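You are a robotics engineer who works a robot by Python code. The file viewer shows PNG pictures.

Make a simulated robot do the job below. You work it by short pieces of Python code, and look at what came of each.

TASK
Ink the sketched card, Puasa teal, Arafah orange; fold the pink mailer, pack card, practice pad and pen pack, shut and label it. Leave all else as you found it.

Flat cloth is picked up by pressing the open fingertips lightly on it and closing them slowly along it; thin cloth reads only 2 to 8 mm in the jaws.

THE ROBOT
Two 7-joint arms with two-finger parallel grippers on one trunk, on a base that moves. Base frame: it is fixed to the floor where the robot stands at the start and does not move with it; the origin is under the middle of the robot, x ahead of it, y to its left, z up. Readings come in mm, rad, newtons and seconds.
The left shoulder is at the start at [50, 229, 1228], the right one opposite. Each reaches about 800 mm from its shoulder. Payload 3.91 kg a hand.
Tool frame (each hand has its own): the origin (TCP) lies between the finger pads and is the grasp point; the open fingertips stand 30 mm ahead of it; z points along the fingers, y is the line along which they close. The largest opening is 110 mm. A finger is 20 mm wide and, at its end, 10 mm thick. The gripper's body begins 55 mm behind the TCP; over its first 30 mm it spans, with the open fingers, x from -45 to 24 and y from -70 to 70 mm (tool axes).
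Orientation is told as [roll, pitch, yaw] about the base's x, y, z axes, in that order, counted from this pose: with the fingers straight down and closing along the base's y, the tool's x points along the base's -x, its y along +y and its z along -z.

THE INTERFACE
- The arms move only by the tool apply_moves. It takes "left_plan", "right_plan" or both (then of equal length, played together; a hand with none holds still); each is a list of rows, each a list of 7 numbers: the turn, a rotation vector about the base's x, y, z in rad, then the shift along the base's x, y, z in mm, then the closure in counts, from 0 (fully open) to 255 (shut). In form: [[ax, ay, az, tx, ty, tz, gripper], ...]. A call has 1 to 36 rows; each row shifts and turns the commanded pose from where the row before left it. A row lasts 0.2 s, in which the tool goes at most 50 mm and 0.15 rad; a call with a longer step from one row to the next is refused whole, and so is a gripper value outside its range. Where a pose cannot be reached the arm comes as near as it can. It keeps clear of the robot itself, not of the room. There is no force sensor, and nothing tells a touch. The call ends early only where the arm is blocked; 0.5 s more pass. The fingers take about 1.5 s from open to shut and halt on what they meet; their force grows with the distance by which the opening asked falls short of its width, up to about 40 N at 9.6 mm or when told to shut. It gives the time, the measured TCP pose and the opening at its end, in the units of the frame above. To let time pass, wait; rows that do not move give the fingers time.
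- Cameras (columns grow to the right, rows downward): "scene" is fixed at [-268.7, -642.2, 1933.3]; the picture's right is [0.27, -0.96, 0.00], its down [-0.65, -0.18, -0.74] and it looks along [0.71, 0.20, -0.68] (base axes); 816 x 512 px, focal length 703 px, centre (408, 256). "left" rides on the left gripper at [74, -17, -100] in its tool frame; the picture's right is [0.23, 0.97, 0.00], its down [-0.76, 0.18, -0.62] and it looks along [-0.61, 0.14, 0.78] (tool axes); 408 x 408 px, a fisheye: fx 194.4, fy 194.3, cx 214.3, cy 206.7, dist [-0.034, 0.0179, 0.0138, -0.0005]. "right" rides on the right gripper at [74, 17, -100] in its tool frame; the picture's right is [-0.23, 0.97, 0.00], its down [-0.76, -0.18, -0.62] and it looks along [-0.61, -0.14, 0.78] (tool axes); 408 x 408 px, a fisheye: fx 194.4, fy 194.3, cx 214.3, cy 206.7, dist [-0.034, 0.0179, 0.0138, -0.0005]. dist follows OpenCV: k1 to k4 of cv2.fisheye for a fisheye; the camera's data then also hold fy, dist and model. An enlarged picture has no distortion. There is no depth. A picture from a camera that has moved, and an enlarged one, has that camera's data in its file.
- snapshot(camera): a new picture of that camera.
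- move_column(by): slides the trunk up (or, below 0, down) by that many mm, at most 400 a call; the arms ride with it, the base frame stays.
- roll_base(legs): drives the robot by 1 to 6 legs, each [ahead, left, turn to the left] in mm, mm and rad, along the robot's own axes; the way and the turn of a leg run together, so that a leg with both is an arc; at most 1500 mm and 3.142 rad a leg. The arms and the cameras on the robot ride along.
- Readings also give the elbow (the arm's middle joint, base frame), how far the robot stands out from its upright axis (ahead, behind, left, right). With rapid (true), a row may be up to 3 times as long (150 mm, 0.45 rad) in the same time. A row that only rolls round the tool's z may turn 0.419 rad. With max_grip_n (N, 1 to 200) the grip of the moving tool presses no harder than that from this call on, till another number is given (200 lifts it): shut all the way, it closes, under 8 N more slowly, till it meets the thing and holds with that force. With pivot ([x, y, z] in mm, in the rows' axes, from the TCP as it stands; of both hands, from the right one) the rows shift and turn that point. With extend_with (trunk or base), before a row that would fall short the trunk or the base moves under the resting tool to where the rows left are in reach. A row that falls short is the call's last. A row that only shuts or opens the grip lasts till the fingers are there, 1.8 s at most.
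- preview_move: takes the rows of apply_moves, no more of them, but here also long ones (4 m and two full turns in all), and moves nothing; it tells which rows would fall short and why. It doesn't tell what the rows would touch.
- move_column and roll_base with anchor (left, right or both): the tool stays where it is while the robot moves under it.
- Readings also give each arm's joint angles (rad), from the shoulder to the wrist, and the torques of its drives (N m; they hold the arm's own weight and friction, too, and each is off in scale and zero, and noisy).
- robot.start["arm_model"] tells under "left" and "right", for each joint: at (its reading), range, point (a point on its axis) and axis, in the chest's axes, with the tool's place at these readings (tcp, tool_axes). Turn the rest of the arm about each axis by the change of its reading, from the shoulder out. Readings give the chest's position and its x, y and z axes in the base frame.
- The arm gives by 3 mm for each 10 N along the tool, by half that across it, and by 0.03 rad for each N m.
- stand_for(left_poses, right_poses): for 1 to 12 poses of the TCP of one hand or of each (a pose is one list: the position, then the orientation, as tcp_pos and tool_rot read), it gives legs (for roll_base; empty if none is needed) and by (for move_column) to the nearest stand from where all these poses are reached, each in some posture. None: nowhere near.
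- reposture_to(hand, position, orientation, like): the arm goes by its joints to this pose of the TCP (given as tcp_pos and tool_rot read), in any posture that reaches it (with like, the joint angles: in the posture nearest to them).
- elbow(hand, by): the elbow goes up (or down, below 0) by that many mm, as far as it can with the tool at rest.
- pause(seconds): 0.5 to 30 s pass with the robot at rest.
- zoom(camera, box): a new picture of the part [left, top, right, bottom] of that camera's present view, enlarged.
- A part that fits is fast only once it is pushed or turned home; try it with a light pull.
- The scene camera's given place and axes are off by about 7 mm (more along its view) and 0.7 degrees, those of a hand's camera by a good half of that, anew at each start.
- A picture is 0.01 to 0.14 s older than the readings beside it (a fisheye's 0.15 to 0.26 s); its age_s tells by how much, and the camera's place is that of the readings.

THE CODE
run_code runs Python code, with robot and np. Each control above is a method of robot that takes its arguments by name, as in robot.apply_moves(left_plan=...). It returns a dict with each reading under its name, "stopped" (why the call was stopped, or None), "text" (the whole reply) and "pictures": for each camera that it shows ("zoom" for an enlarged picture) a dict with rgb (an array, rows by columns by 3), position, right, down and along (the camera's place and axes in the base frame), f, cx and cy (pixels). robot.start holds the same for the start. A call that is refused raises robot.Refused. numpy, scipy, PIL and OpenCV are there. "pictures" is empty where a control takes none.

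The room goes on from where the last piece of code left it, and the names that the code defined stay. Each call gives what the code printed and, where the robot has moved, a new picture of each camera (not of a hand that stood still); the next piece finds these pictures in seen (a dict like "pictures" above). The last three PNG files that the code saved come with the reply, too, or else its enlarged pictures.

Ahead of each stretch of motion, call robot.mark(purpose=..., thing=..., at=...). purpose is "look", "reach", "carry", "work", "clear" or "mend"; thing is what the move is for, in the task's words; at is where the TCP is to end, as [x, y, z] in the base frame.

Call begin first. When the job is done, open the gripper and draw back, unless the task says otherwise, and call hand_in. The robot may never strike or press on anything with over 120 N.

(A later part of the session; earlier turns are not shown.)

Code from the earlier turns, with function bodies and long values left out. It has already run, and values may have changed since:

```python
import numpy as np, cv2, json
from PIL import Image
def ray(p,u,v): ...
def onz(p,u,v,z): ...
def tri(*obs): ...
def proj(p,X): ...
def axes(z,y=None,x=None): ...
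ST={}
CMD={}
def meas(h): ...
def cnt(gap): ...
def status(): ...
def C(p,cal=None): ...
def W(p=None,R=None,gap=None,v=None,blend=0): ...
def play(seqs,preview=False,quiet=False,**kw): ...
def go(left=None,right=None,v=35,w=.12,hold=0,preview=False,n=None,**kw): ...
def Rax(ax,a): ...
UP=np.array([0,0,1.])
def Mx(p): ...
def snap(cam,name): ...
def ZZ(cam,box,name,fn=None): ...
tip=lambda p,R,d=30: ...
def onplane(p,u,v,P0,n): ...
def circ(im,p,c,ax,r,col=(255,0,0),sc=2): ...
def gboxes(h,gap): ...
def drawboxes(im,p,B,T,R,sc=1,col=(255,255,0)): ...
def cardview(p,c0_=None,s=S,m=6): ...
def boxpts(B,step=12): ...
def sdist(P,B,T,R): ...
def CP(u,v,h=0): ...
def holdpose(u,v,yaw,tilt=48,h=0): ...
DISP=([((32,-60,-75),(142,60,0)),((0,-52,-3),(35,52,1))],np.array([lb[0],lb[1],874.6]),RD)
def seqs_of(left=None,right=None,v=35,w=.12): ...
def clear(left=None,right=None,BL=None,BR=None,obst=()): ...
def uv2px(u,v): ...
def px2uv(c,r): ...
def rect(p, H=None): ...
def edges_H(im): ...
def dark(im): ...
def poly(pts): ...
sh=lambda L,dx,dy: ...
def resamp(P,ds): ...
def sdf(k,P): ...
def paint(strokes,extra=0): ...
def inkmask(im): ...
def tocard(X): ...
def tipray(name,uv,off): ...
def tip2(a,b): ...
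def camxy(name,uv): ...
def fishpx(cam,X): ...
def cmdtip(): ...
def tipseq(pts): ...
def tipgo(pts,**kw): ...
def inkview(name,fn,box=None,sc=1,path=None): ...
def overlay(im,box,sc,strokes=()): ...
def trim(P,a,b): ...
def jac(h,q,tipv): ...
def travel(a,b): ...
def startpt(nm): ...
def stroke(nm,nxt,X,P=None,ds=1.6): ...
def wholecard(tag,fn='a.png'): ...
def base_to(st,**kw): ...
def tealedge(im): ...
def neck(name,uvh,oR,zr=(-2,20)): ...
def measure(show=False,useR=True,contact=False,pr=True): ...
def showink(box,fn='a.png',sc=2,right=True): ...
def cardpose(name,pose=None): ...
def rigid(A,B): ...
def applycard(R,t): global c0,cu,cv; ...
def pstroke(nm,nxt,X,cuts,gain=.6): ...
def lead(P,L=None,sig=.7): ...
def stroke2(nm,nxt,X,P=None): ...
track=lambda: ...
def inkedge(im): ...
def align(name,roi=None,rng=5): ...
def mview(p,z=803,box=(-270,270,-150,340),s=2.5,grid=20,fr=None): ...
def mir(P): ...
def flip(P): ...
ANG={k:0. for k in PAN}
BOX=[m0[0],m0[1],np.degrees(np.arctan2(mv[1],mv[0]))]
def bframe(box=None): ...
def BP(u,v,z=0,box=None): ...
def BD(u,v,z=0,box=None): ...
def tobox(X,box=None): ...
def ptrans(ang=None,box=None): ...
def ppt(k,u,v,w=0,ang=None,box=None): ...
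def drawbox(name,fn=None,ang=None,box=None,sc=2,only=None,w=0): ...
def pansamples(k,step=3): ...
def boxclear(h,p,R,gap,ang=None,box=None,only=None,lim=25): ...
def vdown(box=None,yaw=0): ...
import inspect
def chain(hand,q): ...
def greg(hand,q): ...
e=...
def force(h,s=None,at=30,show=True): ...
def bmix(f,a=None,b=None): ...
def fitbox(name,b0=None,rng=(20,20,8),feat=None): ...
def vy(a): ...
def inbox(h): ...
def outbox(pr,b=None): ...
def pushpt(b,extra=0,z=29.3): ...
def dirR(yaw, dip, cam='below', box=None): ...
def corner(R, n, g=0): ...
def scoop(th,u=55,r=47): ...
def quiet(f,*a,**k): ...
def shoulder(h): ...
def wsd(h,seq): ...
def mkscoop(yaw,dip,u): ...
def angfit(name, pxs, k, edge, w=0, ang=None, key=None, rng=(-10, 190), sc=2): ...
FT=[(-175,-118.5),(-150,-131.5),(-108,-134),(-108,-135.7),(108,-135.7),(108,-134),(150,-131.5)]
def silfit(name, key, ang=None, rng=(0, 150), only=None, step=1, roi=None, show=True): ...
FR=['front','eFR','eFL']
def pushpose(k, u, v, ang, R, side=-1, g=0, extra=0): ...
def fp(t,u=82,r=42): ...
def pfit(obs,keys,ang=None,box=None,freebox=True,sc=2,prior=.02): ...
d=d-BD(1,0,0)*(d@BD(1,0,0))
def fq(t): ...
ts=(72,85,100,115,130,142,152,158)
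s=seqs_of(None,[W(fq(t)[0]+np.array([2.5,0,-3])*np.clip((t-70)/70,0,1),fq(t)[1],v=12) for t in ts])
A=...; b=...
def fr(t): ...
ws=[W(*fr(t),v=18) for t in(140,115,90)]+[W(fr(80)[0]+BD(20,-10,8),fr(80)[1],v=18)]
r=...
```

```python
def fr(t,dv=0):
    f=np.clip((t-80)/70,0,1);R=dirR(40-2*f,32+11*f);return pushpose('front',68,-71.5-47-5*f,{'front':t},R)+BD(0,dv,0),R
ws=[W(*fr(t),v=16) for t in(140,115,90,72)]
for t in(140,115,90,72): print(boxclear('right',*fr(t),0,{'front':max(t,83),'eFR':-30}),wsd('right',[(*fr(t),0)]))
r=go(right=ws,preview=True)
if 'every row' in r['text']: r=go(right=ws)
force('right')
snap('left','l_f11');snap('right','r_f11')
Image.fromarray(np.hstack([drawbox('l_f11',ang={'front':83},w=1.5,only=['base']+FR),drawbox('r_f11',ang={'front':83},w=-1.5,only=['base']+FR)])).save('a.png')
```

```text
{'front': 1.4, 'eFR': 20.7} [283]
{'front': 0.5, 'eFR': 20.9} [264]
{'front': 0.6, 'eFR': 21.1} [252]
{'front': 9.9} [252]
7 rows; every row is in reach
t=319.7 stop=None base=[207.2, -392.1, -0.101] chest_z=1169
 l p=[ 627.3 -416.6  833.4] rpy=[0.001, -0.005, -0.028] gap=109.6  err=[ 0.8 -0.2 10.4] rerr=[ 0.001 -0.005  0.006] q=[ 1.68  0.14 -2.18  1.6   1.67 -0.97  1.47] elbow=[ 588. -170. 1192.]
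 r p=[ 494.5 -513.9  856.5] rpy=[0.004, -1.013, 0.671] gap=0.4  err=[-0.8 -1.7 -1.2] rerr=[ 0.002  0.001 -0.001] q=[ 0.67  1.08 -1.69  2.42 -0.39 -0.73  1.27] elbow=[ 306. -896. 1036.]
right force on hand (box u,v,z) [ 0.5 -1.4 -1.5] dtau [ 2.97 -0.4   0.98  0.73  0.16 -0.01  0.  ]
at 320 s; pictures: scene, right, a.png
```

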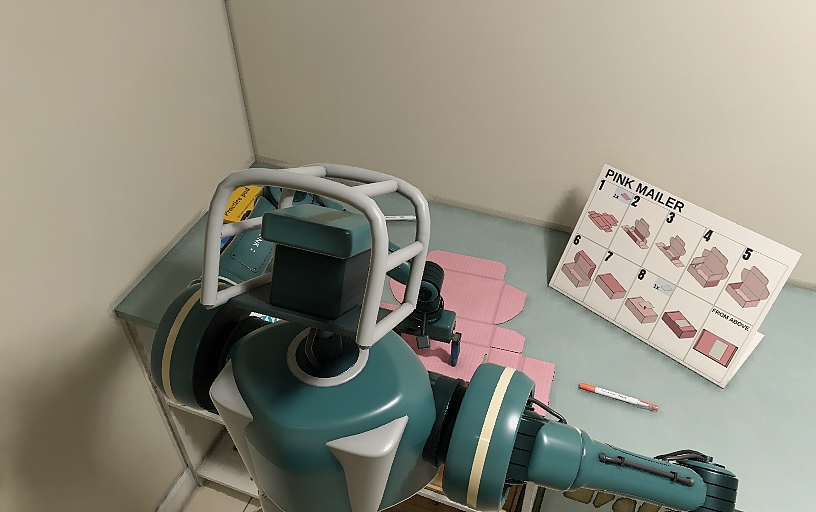

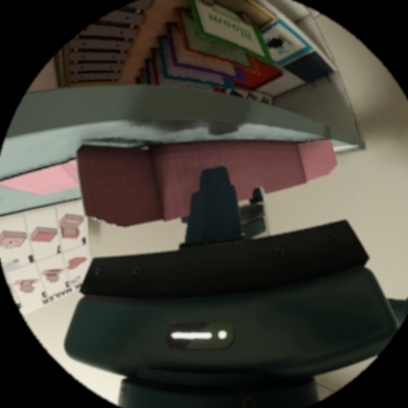

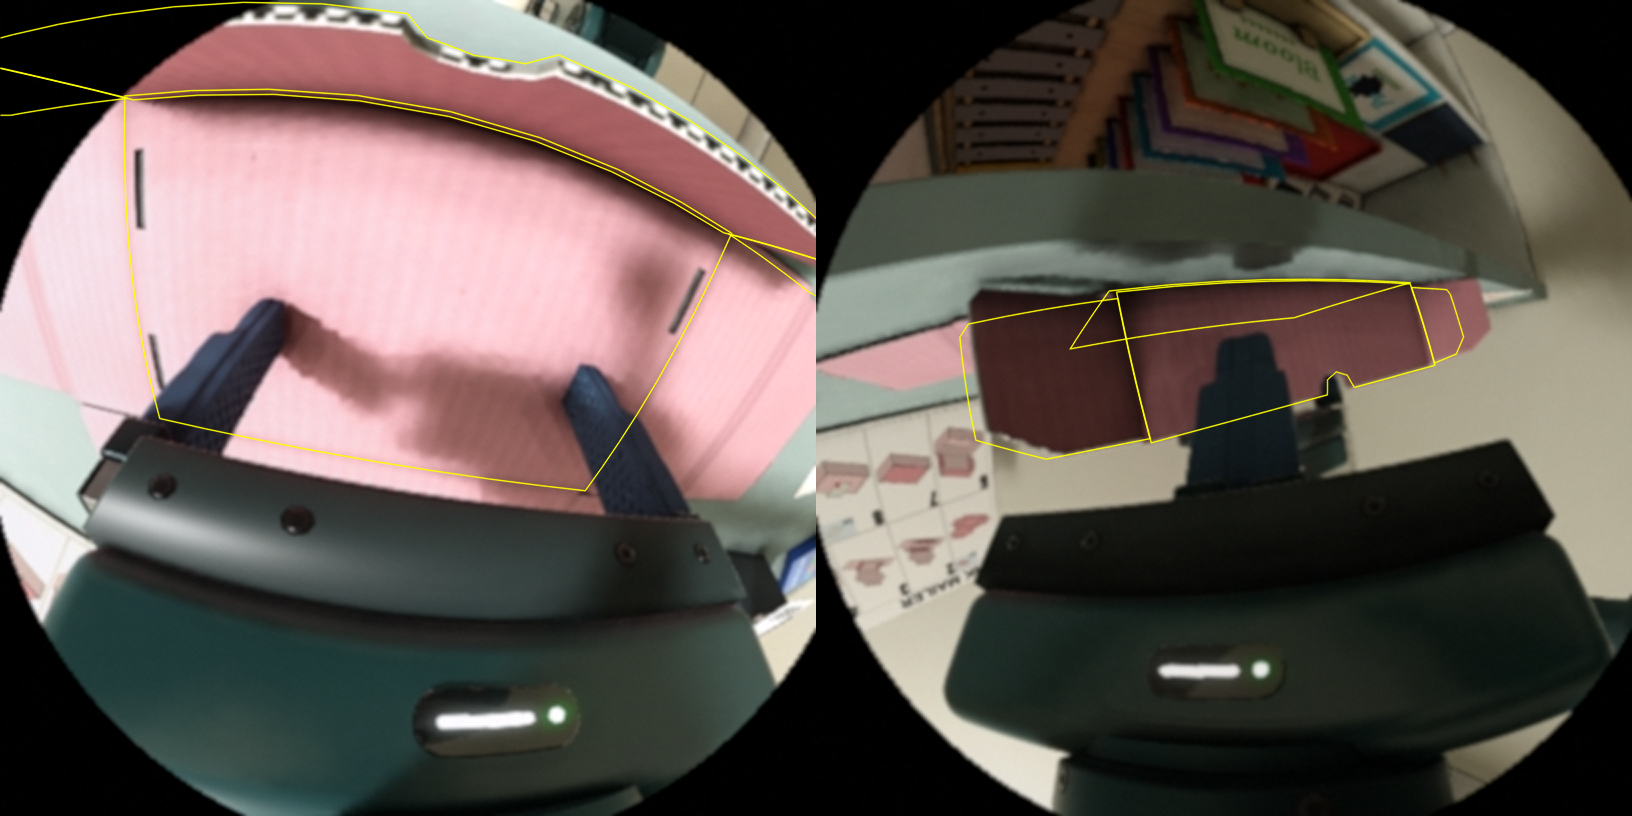

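```python
b,A=pfit([('l_f11',[(140,190)],'base',[(104.4,-38)],1.2),('l_f11',[(157,362)],'base',[(104.4,38)],1.2),('l_f11',[(686,300)],'base',[(-104.4,-38)],1.2),('l_f11',[(300,14),(620,88),(750,170)],'front',[(-108,-135.7),(108,-135.7)],0),
 ('r_f11',[(1148-816,439)],'front',[(108,-135.7)],-1.5),('r_f11',[(1395-816,376),(1310-816,398)],'front',FT,-1.5),('r_f11',[(986-816,431)],'eFR',[(175,-118.5)],-1.5),('r_f11',[(976-816,291)],'eFR',[(173,-76)],-1.5),('r_f11',[(1490-816,325)],'eFL',[(-175,-118.5)],-1.5),('r_f11',[(1479-816,280)],'eFL',[(-173,-76)],-1.5)],['front','eFR','eFL'],{'front':85,'eFR':-25,'eFL':-25})
BOX[:]=b;ANG.update(A)
Image.fromarray(np.hstack([drawbox('l_f11',w=1.5),drawbox('r_f11',w=-1.5,only=['base','oR','iR']+FR)])).save('a.png')
# instruction sheet corners
S=C('s_f4');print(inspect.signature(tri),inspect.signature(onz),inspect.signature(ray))
sBL=onz(S,(1098/2,571/2),800);sBR=onz(S,(1447/2,776/2),800);print(sBL,sBR)
e=(sBR-sBL)/np.linalg.norm(sBR-sBL)
d=ray(S,(1210/2,329/2));d=d[1] if isinstance(d,tuple) else d;t=((sBL-S['position'])@e)/(d@e);sTL=S['position']+t*d;print(sTL,np.linalg.norm(sTL-sBL))
d=ray(S,(1603/2,508/2));t=((sBR-S['position'])@e)/(d@e);sTR=S['position']+t*d;print(sTR,np.linalg.norm(sTR-sBR))
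print(onz(C('r_p3'),(0,150),800),onz(C('r_f10'),((1008-816)/2,431/2),800))
```

```text
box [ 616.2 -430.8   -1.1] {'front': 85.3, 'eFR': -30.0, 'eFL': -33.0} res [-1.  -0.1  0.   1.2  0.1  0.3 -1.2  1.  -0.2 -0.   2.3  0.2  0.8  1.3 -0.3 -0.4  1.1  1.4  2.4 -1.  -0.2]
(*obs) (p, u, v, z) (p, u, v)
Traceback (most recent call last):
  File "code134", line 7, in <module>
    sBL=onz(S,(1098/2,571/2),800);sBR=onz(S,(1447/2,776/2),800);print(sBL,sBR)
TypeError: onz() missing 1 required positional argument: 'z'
at 320 s; pictures: a.png
```

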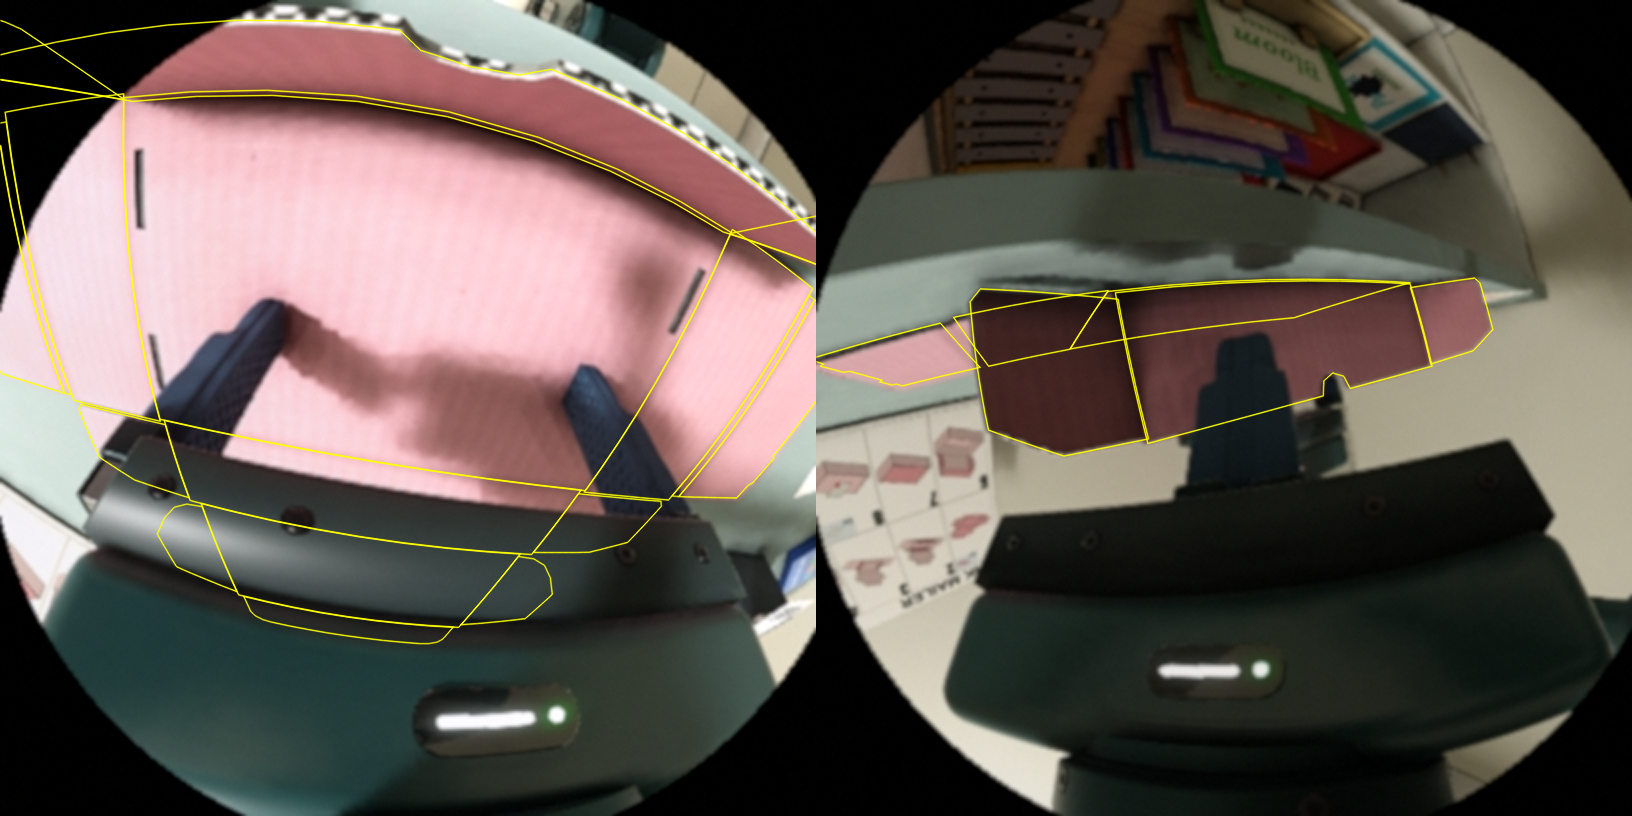

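```python
S=C('s_f4')
sBL=onz(S,1098/2,571/2,800);sBR=onz(S,1447/2,776/2,800);e_=(sBR-sBL)/np.linalg.norm(sBR-sBL)
d=ray(S,1210/2,329/2);t=((sBL-S['position'])@e_)/(d@e_);sTL=S['position']+t*d
d=ray(S,1603/2,508/2);t=((sBR-S['position'])@e_)/(d@e_);sTR=S['position']+t*d;print(sBL,sBR,sTL,sTR)
up_=(sTL-sBL)/np.linalg.norm(sTL-sBL);SHEET=([((0,0,-3),(np.linalg.norm(sBR-sBL),np.linalg.norm(sTL-sBL),3))],sBL,np.stack([e_,up_,np.cross(e_,up_)],1))
o1,o2=np.array([634,-733,807.]),np.array([619,-882,807.]);e_=(o2-o1)/np.linalg.norm(o2-o1);OPEN=([((-4,-9,-7),(154,9,9))],o1,np.stack([e_,np.cross(UP,e_),UP],1))
def earpose(th,e,s=20,l=35,r=34,h=0,k='eBR',off=0):
    su=1 if k[2]=='R' else -1;sv=1 if k[1]=='B' else -1;par='back' if sv>0 else 'front'
    Rk,t=ptrans({par:th,k:e})[k];z=-(np.cos(np.radians(s))*su*Rk[:,0]+np.sin(np.radians(s))*sv*Rk[:,1])
    R=axes(z,x=-sv*Rk[:,1]);tipc=Rk@np.array([su*(108+l),sv*(71.5+r),off])+t+UP*h
    return tipc-30*z,R
def report(h,p,R,gap,ang=None,other=True):
    P=boxpts(gboxes(h,gap),8)@R.T+p;o='left' if h=='right' else 'right'
    return dict(z=round(P[:,2].min()-800),sheet=round(sdist(P,*SHEET).min()),pen=round(sdist(P,*OPEN).min()),disp=round(sdist(P,*DISP).min()),oth=round(sdist(P,gboxes(o,ST[o+'_finger_gap']),*meas(o)).min()),ws=wsd(h,[(p,R,0)])[0],box=boxclear(h,p,R,gap,ang,lim=15))
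for th,e,h in[(0,55,0),(20,48,0),(40,38,0),(60,25,5),(75,12,15),(90,0,25),(105,-10,20),(120,-18,8),(135,-24,0),(147,-30,0)]:
    p,R=earpose(th,e,h=h);print(th,e,np.round(tobox(p-190*R[:,2])),report('right',p-UP*h,R,3,{'back':th,'eBR':e})['box'],{k:v for k,v in report('right',p,R,3).items() if k!='box'})
```

```text
Traceback (most recent call last):
  File "code135", line 3, in <module>
    d=ray(S,1210/2,329/2);t=((sBL-S['position'])@e_)/(d@e_);sTL=S['position']+t*d
                                                                              ~^~
ValueError: operands could not be broadcast together with shapes (2,) (2,3)
at 320 s; pictures: none, as the robot has not moved
```

```python
e_=(sBR-sBL)/np.linalg.norm(sBR-sBL)
d=ray(S,1210/2,329/2)[1];t=((sBL-S['position'])@e_)/(d@e_);sTL=S['position']+t*d
d=ray(S,1603/2,508/2)[1];t=((sBR-S['position'])@e_)/(d@e_);sTR=S['position']+t*d;print(sBL,sBR,sTL,sTR)
up_=(sTL-sBL)/np.linalg.norm(sTL-sBL);SHEET=([((0,0,-3),(np.linalg.norm(sBR-sBL),np.linalg.norm(sTL-sBL),3))],sBL,np.stack([e_,up_,np.cross(e_,up_)],1))
o1,o2=np.array([634,-733,807.]),np.array([619,-882,807.]);e_=(o2-o1)/np.linalg.norm(o2-o1);OPEN=([((-4,-9,-7),(154,9,9))],o1,np.stack([e_,np.cross(UP,e_),UP],1))
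def earpose(th,e,s=20,l=35,r=34,h=0,k='eBR',off=0):
    su=1 if k[2]=='R' else -1;sv=1 if k[1]=='B' else -1;par='back' if sv>0 else 'front'
    Rk,t=ptrans({par:th,k:e})[k];z=-(np.cos(np.radians(s))*su*Rk[:,0]+np.sin(np.radians(s))*sv*Rk[:,1])
    R=axes(z,x=-sv*Rk[:,1]);tipc=Rk@np.array([su*(108+l),sv*(71.5+r),off])+t+UP*h
    return tipc-30*z,R
def report(h,p,R,gap,ang=None,other=True):
    P=boxpts(gboxes(h,gap),8)@R.T+p;o='left' if h=='right' else 'right'
    return dict(z=round(P[:,2].min()-800),sheet=round(sdist(P,*SHEET).min()),pen=round(sdist(P,*OPEN).min()),disp=round(sdist(P,*DISP).min()),oth=round(sdist(P,gboxes(o,ST[o+'_finger_gap']),*meas(o)).min()),ws=wsd(h,[(p,R,0)])[0],box=boxclear(h,p,R,gap,ang,lim=15))
for th,e,h in[(0,55,0),(20,48,0),(40,38,0),(60,25,5),(75,12,15),(90,0,25),(105,-10,20),(120,-18,8),(135,-24,0),(147,-30,0)]:
    p,R=earpose(th,e,h=h);print(th,e,np.round(tobox(p-190*R[:,2])),report('right',p-UP*h,R,3,{'back':th,'eBR':e})['box'],{k:v for k,v in report('right',p,R,3).items() if k!='box'})
```

```text
[ 905.4453 -636.2918  800.    ] [  708.3572 -1007.5168   800.    ] [1038.8176 -707.1009 1058.8883] [  837.3544 -1076.0031  1063.3372]
0 55 [247. 181. 200.] {'eBR': -0.0} {'z': 21, 'sheet': 100, 'pen': 117, 'disp': 394, 'oth': 98, 'ws': 589}
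20 48 [270. 113. 208.] {'eBR': -0.0} {'z': 30, 'sheet': 128, 'pen': 93, 'disp': 402, 'oth': 93, 'ws': 524}
40 38 [298.  60. 186.] {'eBR': -0.0} {'z': 28, 'sheet': 144, 'pen': 71, 'disp': 410, 'oth': 89, 'ws': 488}
60 25 [327.  38. 152.] {'eBR': -0.0} {'z': 25, 'sheet': 153, 'pen': 28, 'disp': 418, 'oth': 91, 'ws': 489}
75 12 [344.  51. 135.] {'eBR': -0.0} {'z': 5, 'sheet': 134, 'pen': -2, 'disp': 424, 'oth': 90, 'ws': 513}
90 0 [350.  71. 136.] {'eBR': -0.0} {'z': 5, 'sheet': 108, 'pen': 2, 'disp': 424, 'oth': 89, 'ws': 531}
105 -10 [346.  84. 138.] {'eBR': -0.0} {'z': -1, 'sheet': 101, 'pen': 34, 'disp': 423, 'oth': 89, 'ws': 540}
120 -18 [338.  82. 141.] {'eBR': -0.0} {'z': 1, 'sheet': 92, 'pen': 35, 'disp': 422, 'oth': 90, 'ws': 534}
135 -24 [329.  64. 148.] {'eBR': -0.0} {'z': 14, 'sheet': 103, 'pen': 33, 'disp': 421, 'oth': 84, 'ws': 513}
147 -30 [317.  46. 162.] {'eBR': -0.0} {'z': 23, 'sheet': 116, 'pen': 41, 'disp': 420, 'oth': 79, 'ws': 489}
at 320 s; pictures: none, as the robot has not moved
```

```python
def leanR(al,box=None,s=0):
    # camera toward the robot; wrist leans al deg toward +u, then s deg toward +v
    return Rax(BD(0,1,0,box),al)@Rax(BD(1,0,0,box),-s)@vdown(box)
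print(bframe()[1].T@leanR(30,s=10))
def padE(P,R,gap,side):   # TCP so that the pad's tip edge of the finger at tool side*y lies at P
    return P-R@np.array([0,side*gap/2,30])
RA=leanR(2.5)
def T_(u,v,z,R): return tip(BP(u,v,z),R)
R1,R2,R3=dirR(45,18),dirR(40,42),dirR(18,74)
wA=[W(T_(76,-92,82,R1),R1,0,v=25,blend=8),W(T_(122,-40,90,R2),R2,0,blend=25),W(T_(145,45,80,R3),R3,60,blend=25),W(padE(BP(186,104,28),RA,110,-1),RA,110,blend=10),W(padE(BP(182,104,7),RA,110,-1),RA,110,v=12)]
r=go(right=wA,preview=True,v=40,w=.13)
for p,R,c in seqs_of(None,wA,v=40,w=.13)['right']: print(report('right',p,R,110*(1-c/255)))
```

```text
[[ 0.0868 -0.866  -0.4924]
 [-0.9848  0.     -0.1736]
 [ 0.1504  0.5    -0.8529]]
16 rows; every row is in reach
{'z': 18, 'sheet': 386, 'pen': 193, 'disp': 406, 'oth': 71, 'ws': 253, 'box': {'front': 9.9}}
{'z': 20, 'sheet': 379, 'pen': 187, 'disp': 409, 'oth': 59, 'ws': 258, 'box': {'front': 10.1}}
{'z': 37, 'sheet': 364, 'pen': 175, 'disp': 414, 'oth': 61, 'ws': 254, 'box': {'front': 8.8, 'eFR': 15.0}}
{'z': 58, 'sheet': 350, 'pen': 165, 'disp': 419, 'oth': 62, 'ws': 248, 'box': {'front': 11.7}}
{'z': 80, 'sheet': 337, 'pen': 159, 'disp': 424, 'oth': 62, 'ws': 250, 'box': {}}
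{'z': 80, 'sheet': 298, 'pen': 152, 'disp': 411, 'oth': 50, 'ws': 260, 'box': {}}
{'z': 79, 'sheet': 281, 'pen': 145, 'disp': 406, 'oth': 44, 'ws': 277, 'box': {}}
{'z': 78, 'sheet': 265, 'pen': 140, 'disp': 402, 'oth': 37, 'ws': 298, 'box': {}}
{'z': 77, 'sheet': 250, 'pen': 135, 'disp': 399, 'oth': 39, 'ws': 323, 'box': {}}
{'z': 76, 'sheet': 235, 'pen': 131, 'disp': 397, 'oth': 42, 'ws': 353, 'box': {}}
{'z': 70, 'sheet': 203, 'pen': 109, 'disp': 370, 'oth': 20, 'ws': 387, 'box': {}}
{'z': 58, 'sheet': 188, 'pen': 108, 'disp': 360, 'oth': 22, 'ws': 425, 'box': {}}
{'z': 42, 'sheet': 174, 'pen': 112, 'disp': 350, 'oth': 20, 'ws': 463, 'box': {}}
{'z': 26, 'sheet': 162, 'pen': 117, 'disp': 342, 'oth': 29, 'ws': 501, 'box': {}}
{'z': 12, 'sheet': 161, 'pen': 117, 'disp': 339, 'oth': 28, 'ws': 507, 'box': {'back': 14.6, 'eBR': 12.7}}
{'z': 7, 'sheet': 160, 'pen': 117, 'disp': 338, 'oth': 28, 'ws': 509, 'box': {'back': 8.8, 'eBR': 8.1}}
at 320 s; pictures: scene
```

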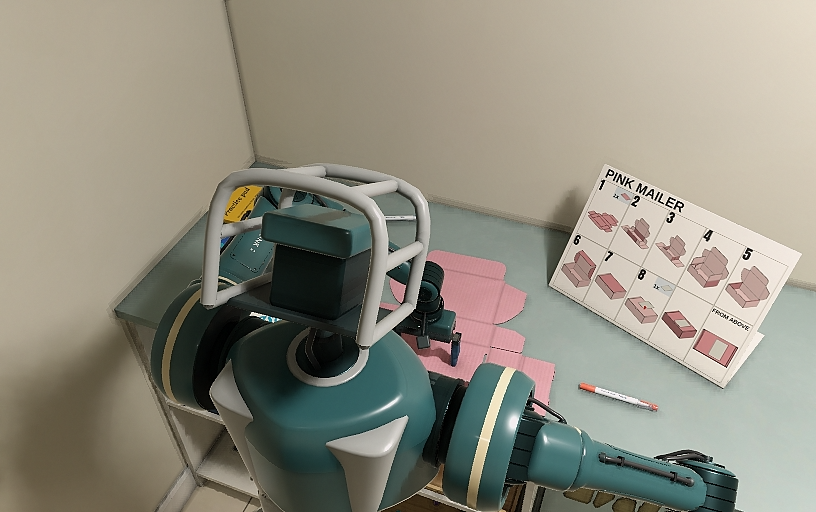

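```python
wA[2]=W(T_(162,45,80,R3),R3,60,blend=25);wA[1]=W(T_(130,-40,90,R2),R2,0,blend=25)
robot.mark(purpose='reach',thing='pink mailer back wall ear',at=list(map(float,wA[-1]['p'])))
r=go(right=wA,preview=True,v=40,w=.13)
if 'every row' in r['text']: r=go(right=wA,v=40,w=.13)
force('right');snap('right','r_b0');snap('left','l_b0')
p,R=meas('right');print(tobox(p+R@[0,-ST['right_finger_gap']/2,30]))
Image.fromarray(np.hstack([drawbox('l_b0',w=1.5),drawbox('r_b0',w=1.5)])).save('a.png')
uv=proj(C('r_b0'),BP(175,104,1)[None])[0];print(uv)
ZZ('right',[uv[0]-40,uv[1]-45,uv[0]+40,uv[1]+35],'z1');drawbox('z1','b.png',w=1.5,only=['eBR'])
```

```text
16 rows; every row is in reach
t=323.5 stop=None base=[207.2, -392.1, -0.101] chest_z=1169
 l p=[ 627.3 -416.6  833.4] rpy=[0.001, -0.005, -0.028] gap=109.6  err=[ 0.8 -0.2 10.4] rerr=[ 0.001 -0.005  0.006] q=[ 1.68  0.14 -2.18  1.6   1.67 -0.97  1.47] elbow=[ 588. -170. 1192.]
 r p=[ 718.1 -562.8  837.6] rpy=[0.047, -0.004, -0.015] gap=110.0  err=[ 0.4 -1.6 -1.8] rerr=[ 0.003 -0.004  0.005] q=[ 1.38  0.44 -1.74  1.32  1.5  -1.26  0.81] elbow=[ 503. -763. 1111.]
right force on hand (box u,v,z) [ 0.4 -0.5 -2.2] dtau [ 1.23 -0.5   0.83  0.09 -0.05  0.13  0.03]
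[183.4754 104.8121   5.0493]
[162.664  187.8785]
at 324 s; pictures: scene, right, a.png, b.png
```

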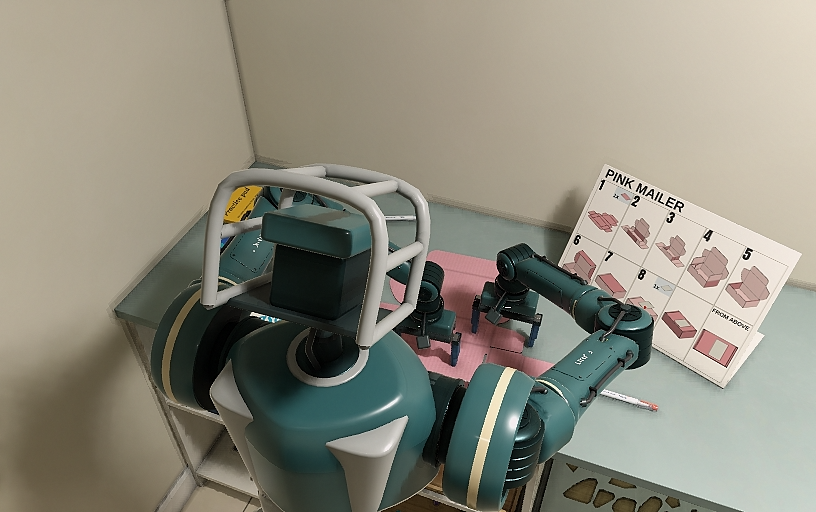

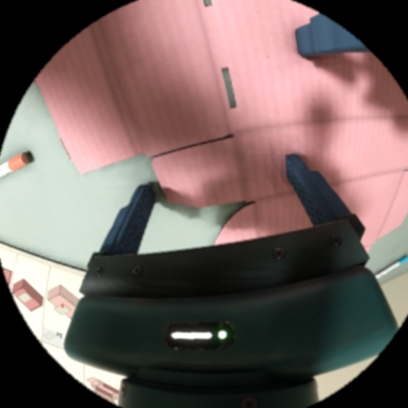

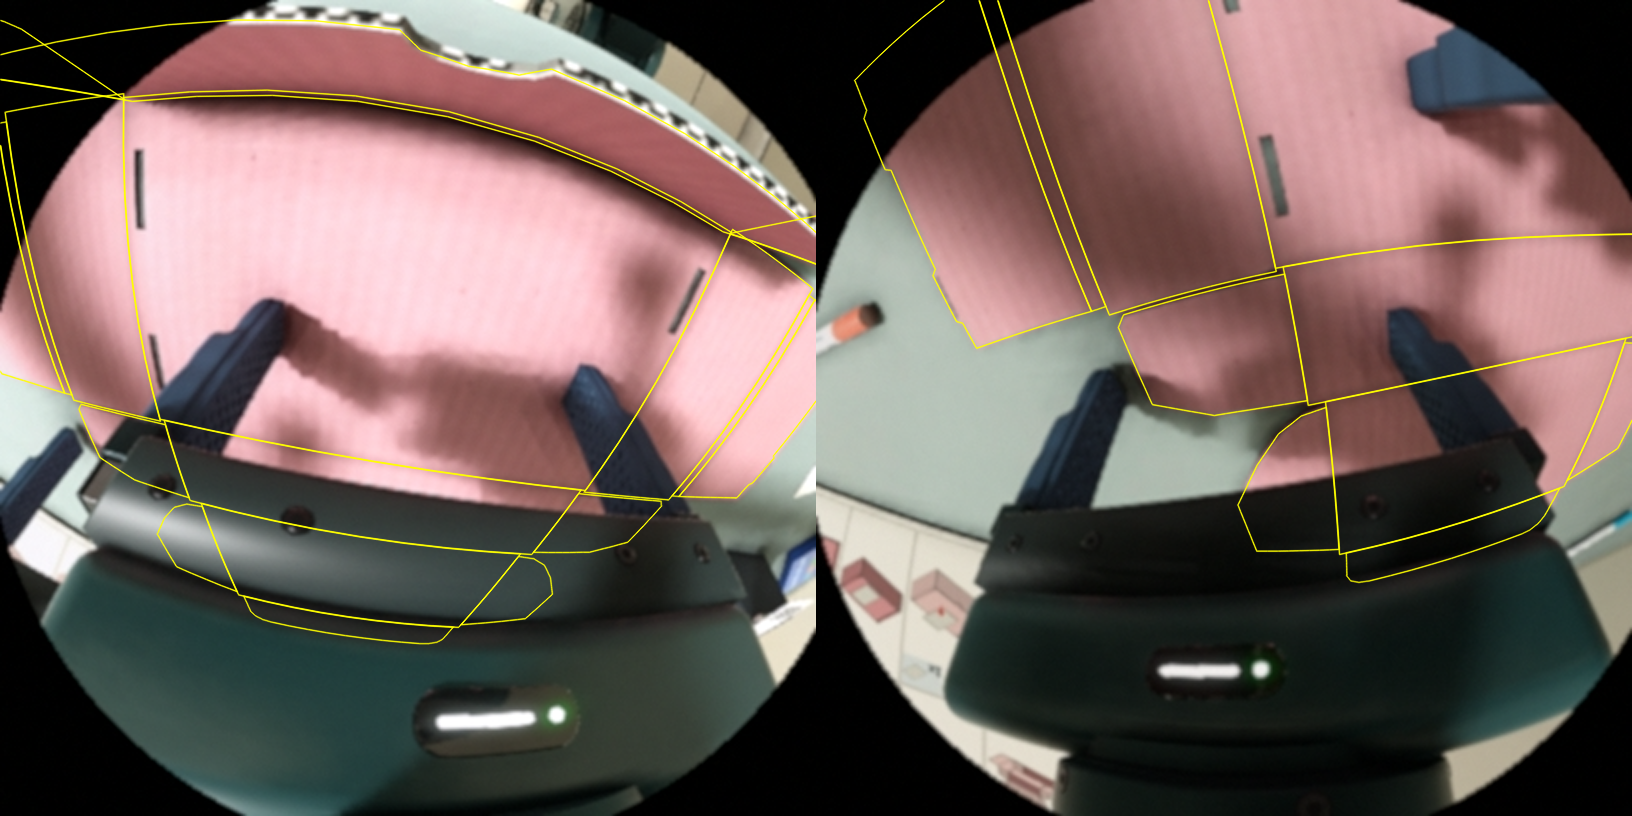

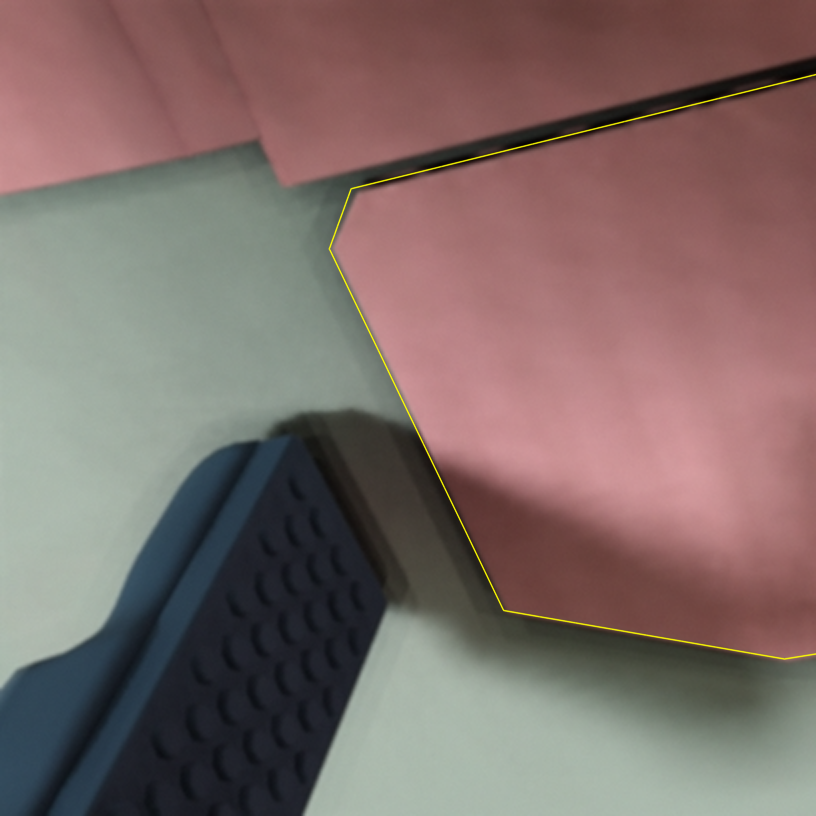

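```python
def arcE(be,rad=62.5,v=102): b=np.radians(be);return BP(108+rad*np.cos(b),v,.5+rad*np.sin(b))
robot.mark(purpose='work',thing='pink mailer back wall ear',at=list(map(float,padE(arcE(45),RA,110,-1))))
r=go(right=[W(padE(BP(179,102,-1.2),RA,110,-1),RA,v=5,blend=1),W(padE(BP(170.5,102,-1.2),RA,110,-1),RA,v=4)],quiet=True)
force('right');p,R=meas('right');print(tobox(p+R@[0,-ST['right_finger_gap']/2,30]))
ZZ('right',[110,135,210,225],'z1','b.png')
r=go(right=[W(padE(arcE(be),RA,110,-1),RA,v=7) for be in range(5,46,5)])
force('right');p,R=meas('right');print(tobox(p+R@[0,-ST['right_finger_gap']/2,30]))
snap('right','r_b1');snap('left','l_b1')
ZZ('right',[110,135,210,225],'z2','c.png')
Image.fromarray(np.hstack([drawbox('l_b1',ang={'eBR':45},w=1.5),drawbox('r_b1',ang={'eBR':45},w=1.5)])).save('a.png')
```

```text
right force on hand (box u,v,z) [6.4 0.3 0.7] dtau [-0.31 -1.82  1.04  1.47  1.27  1.19  0.02]
[174.4254 102.5676   0.6722]
t=327.0 stop=None base=[207.1, -392.1, -0.101] chest_z=1168
 l p=[ 627.2 -416.6  833.4] rpy=[0.001, -0.005, -0.028] gap=109.6  err=[ 0.7 -0.2 10.4] rerr=[ 0.001 -0.005  0.006] q=[ 1.68  0.14 -2.18  1.61  1.67 -0.97  1.47] elbow=[ 590. -170. 1188.]
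 r p=[ 715.8 -536.   878.2] rpy=[0.025, -0.005, -0.02] gap=110.0  err=[-0.5 -4.6  1.1] rerr=[-0.019 -0.005 -0.001] q=[ 1.46  0.39 -1.73  1.36  1.52 -1.33  0.89] elbow=[ 514. -752. 1129.]
right force on hand (box u,v,z) [7.5 0.4 1.3] dtau [-0.52 -2.64  1.07  1.12  1.44  1.39  0.09]
[157.4297 101.7479  46.8349]
at 327 s; pictures: scene, right, b.png, c.png, a.png
```

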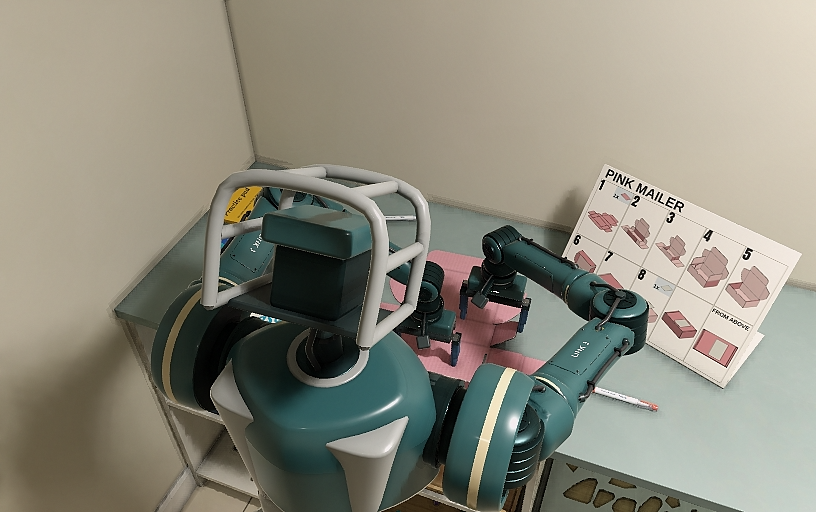

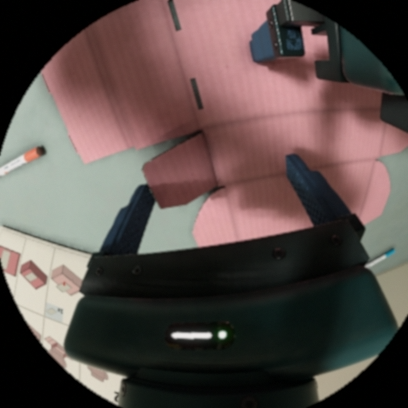

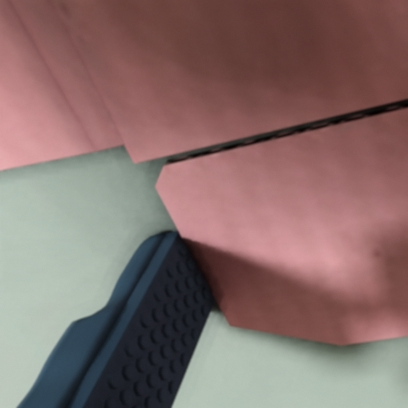

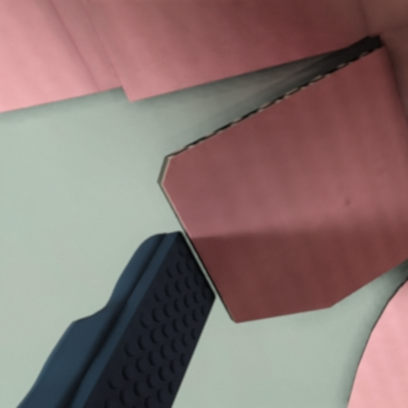

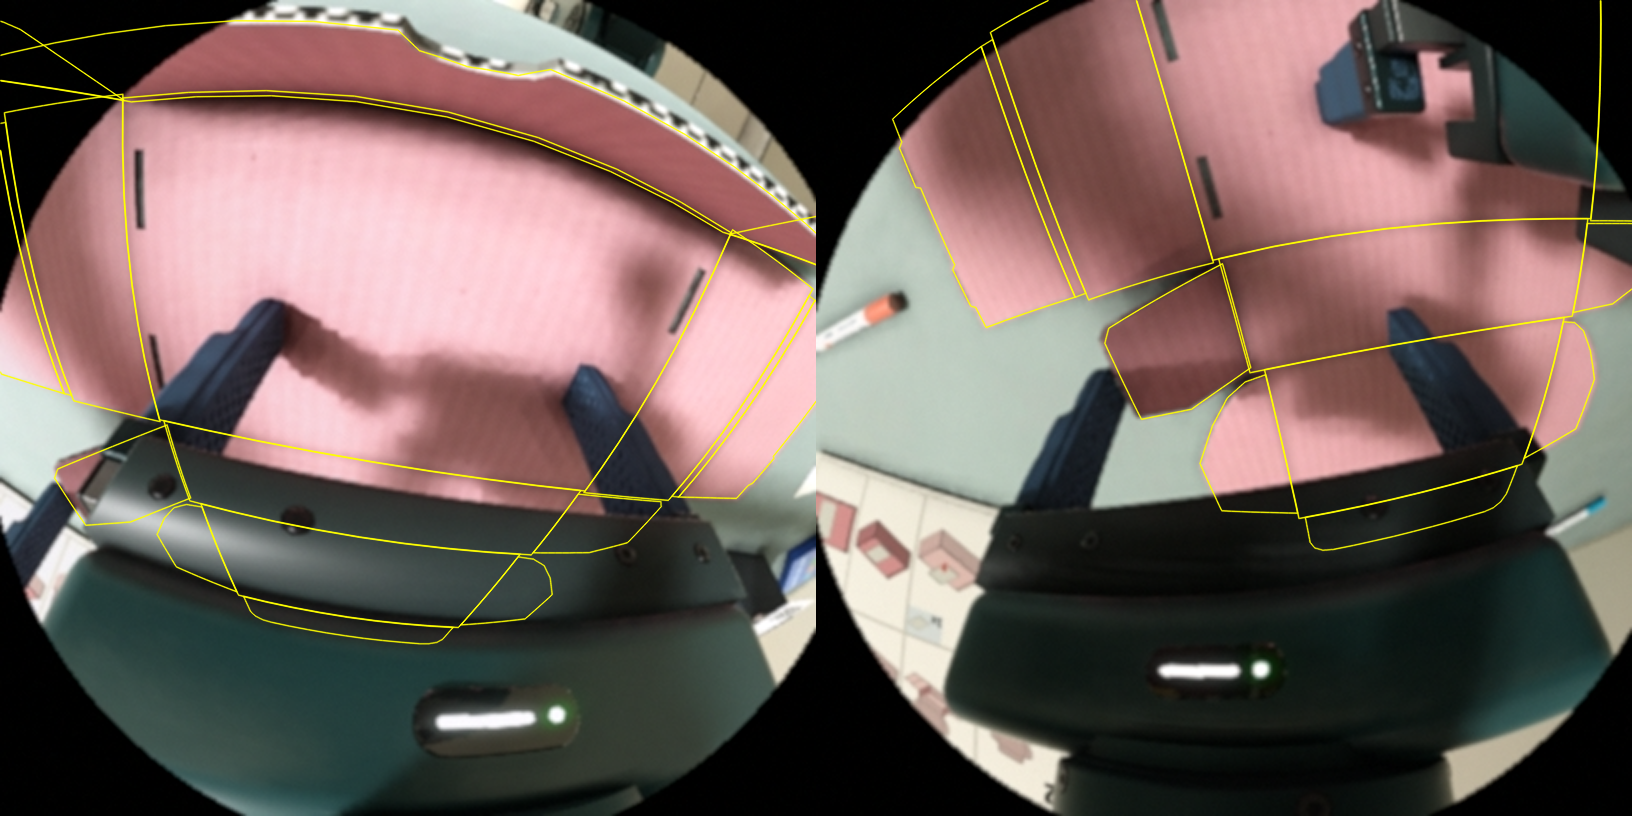

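```python
ws=[]
for f in np.linspace(0,1,6)[1:]:
    R=leanR(2.5+f*29.5);ws.append(W(padE(arcE(45+8*f,62.5-4.5*f),R,110,-1),R))
r=go(right=ws,v=20,w=.08)
force('right');p,R=meas('right');E=tobox(p+R@[0,-ST['right_finger_gap']/2,30]);print(E,np.hypot(E[0]-108,E[2]-1.5),np.degrees(np.arctan2(E[2]-1.5,E[0]-108)))
snap('right','r_b2');snap('left','l_b2')
ZZ('right',[120,150,190,220],'z2','c.png')
Image.fromarray(np.hstack([drawbox('l_b2',ang={'eBR':55},w=1.5),drawbox('r_b2',ang={'eBR':55},w=1.5)])).save('a.png')
```

```text
t=329.1 stop=None base=[207.2, -392.0, -0.099] chest_z=1166
 l p=[ 627.3 -416.6  833.4] rpy=[0.001, -0.005, -0.028] gap=109.6  err=[ 0.8 -0.2 10.4] rerr=[ 0.001 -0.005  0.006] q=[ 1.68  0.14 -2.18  1.61  1.67 -0.97  1.47] elbow=[ 590. -170. 1188.]
 r p=[ 714.7 -546.1  901.2] rpy=[0.559, -0.001, -0.024] gap=109.8  err=[-1.3 -1.1 -0.2] rerr=[ 0.    -0.001 -0.004] q=[ 1.3   0.64 -1.49  1.4   1.84 -1.12  0.56] elbow=[ 468. -814. 1099.]
right force on hand (box u,v,z) [ 0.8 -0.5 -2.5] dtau [ 1.12  0.01  1.16  0.52  0.29  0.39 -0.05]
[143.9495 100.6317  46.6509] 57.714527075987895 51.47289445115895
at 329 s; pictures: scene, right, c.png, a.png
```

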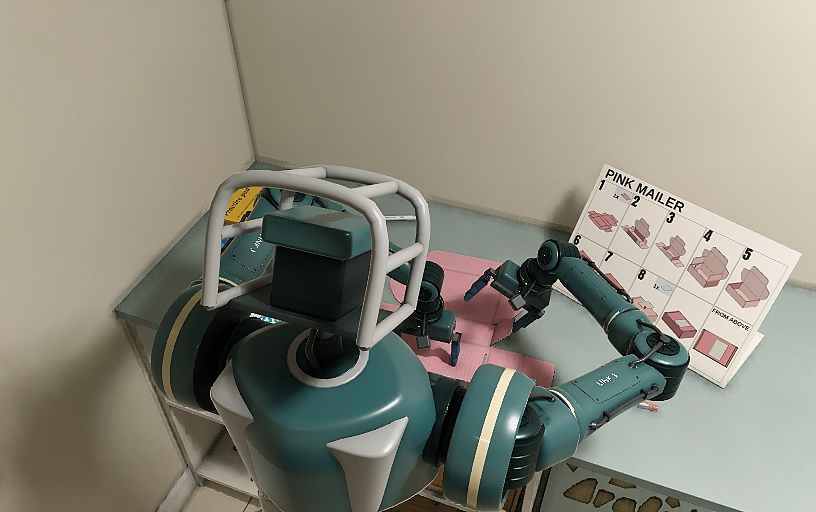

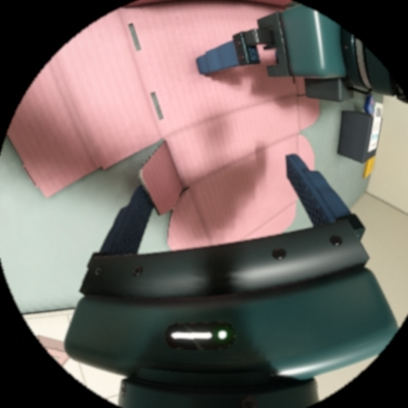

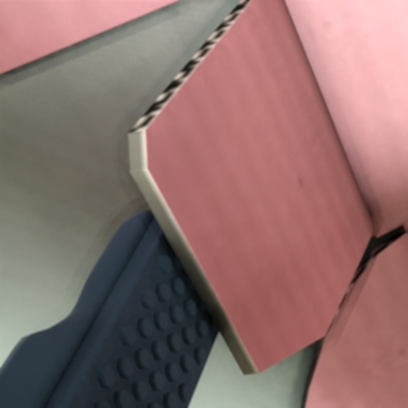

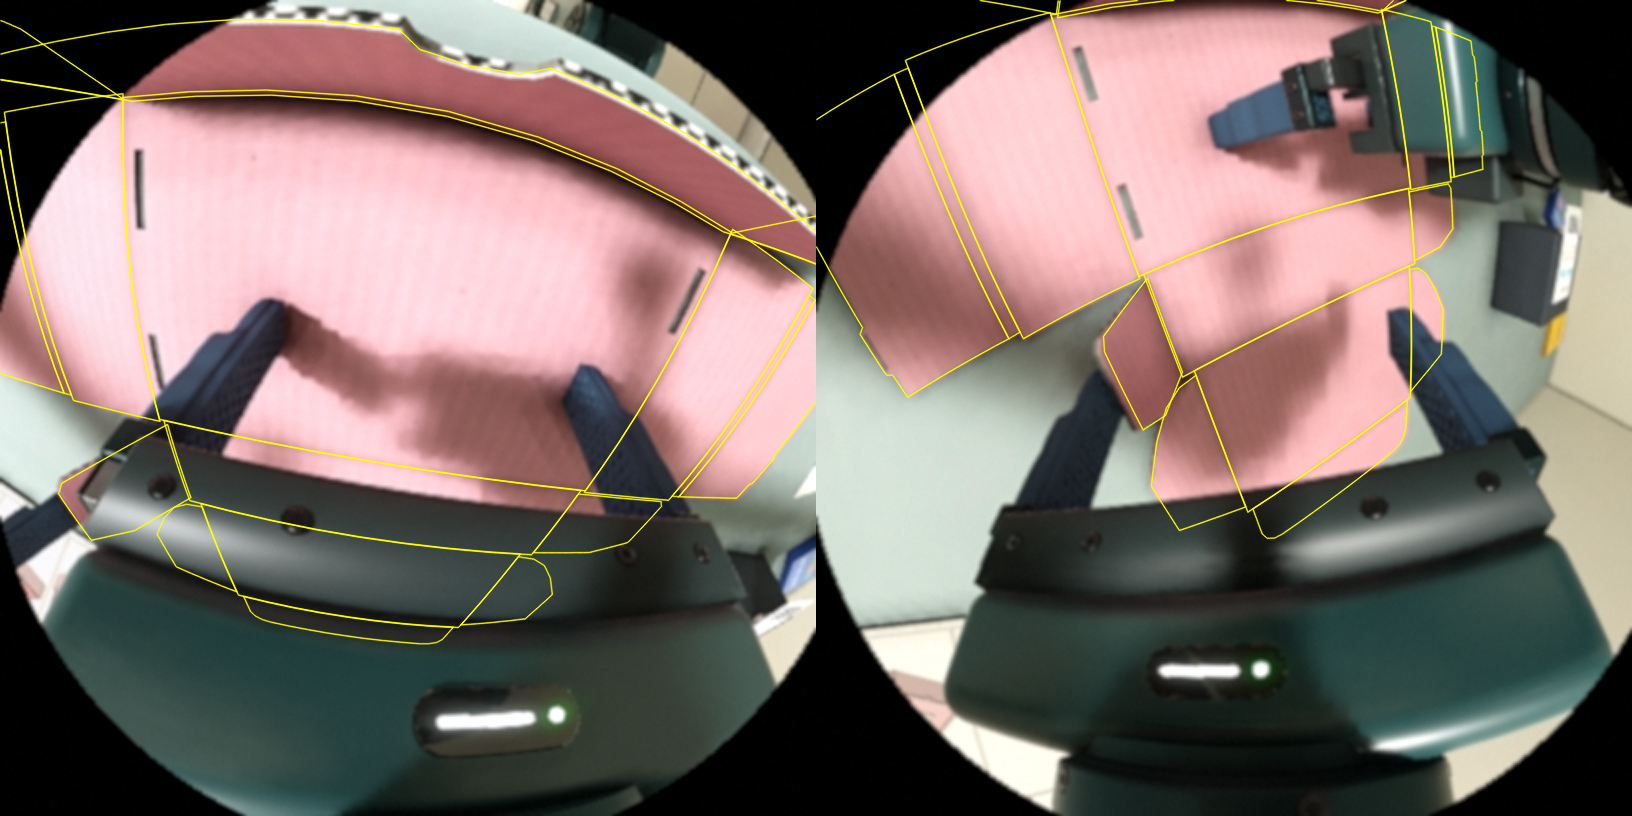

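```python
def ep(g,l=34,s=20,r=36): return earpose(0,55,s=s,l=l,r=r,off=-1.5+g/2)
seq=[(*ep(110,50,6,32),0),(*ep(104,42,13,34),cnt(104)),(*ep(94,36,19,36),cnt(94))]+[(*ep(g),cnt(g)) for g in(82,70,58,46,34,22,12,4)]
seq=[seq[i] for i in range(len(seq))]+[(*ep(3),255)]
for p,R,c in seq[:4]+seq[-2:]: print(report('right',p,R,max(3,110*(1-c/255)),{'eBR':55}))
r=play({'right':seq},preview=True)
if 'every row' in r['text']:
    robot.mark(purpose='reach',thing='pink mailer back wall ear',at=list(map(float,ep(3)[0])))
    r=play({'right':seq+[seq[-1]]});force('right')
    snap('right','r_b3');snap('left','l_b3')
    Image.fromarray(np.hstack([drawbox('l_b3',ang={'eBR':55},w=1.5),drawbox('r_b3',ang={'eBR':55},w=1.5)])).save('a.png')
    ZZ('right',[160,120,280,240],'z2','c.png')
```

```text
{'z': 35, 'sheet': 160, 'pen': 144, 'disp': 322, 'oth': 39, 'ws': 520, 'box': {'eBR': 0.0}}
{'z': 27, 'sheet': 145, 'pen': 149, 'disp': 320, 'oth': 41, 'ws': 551, 'box': {'eBR': -0.0}}
{'z': 22, 'sheet': 128, 'pen': 153, 'disp': 323, 'oth': 45, 'ws': 577, 'box': {'eBR': -0.0}}
{'z': 20, 'sheet': 122, 'pen': 149, 'disp': 332, 'oth': 49, 'ws': 582, 'box': {'eBR': -0.0}}
{'z': 20, 'sheet': 98, 'pen': 118, 'disp': 393, 'oth': 99, 'ws': 590, 'box': {'eBR': -0.0}}
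{'z': 20, 'sheet': 98, 'pen': 118, 'disp': 393, 'oth': 99, 'ws': 590, 'box': {'eBR': -0.0}}
12 rows; every row is in reach
t=332.3 stop=None base=[207.2, -392.1, -0.101] chest_z=1166
 l p=[ 627.3 -416.6  833.4] rpy=[0.001, -0.005, -0.028] gap=109.6  err=[ 0.8 -0.2 10.4] rerr=[ 0.001 -0.005  0.006] q=[ 1.68  0.14 -2.18  1.61  1.67 -0.97  1.47] elbow=[ 590. -170. 1188.]
 r p=[ 729.9 -576.4  853.8] rpy=[0.64, 0.28, 0.186] gap=2.0  err=[-1.3  0.4  1.4] rerr=[ 0.    -0.004 -0.   ] q=[ 1.24  0.34 -1.45  0.69  2.02 -1.57  0.08] elbow=[ 506. -734. 1074.]
right force on hand (box u,v,z) [-2.8  2.   1.6] dtau [ 0.24  1.03 -2.4  -0.13 -0.71 -0.46  0.  ]
at 332 s; pictures: scene, right, a.png, c.png
```

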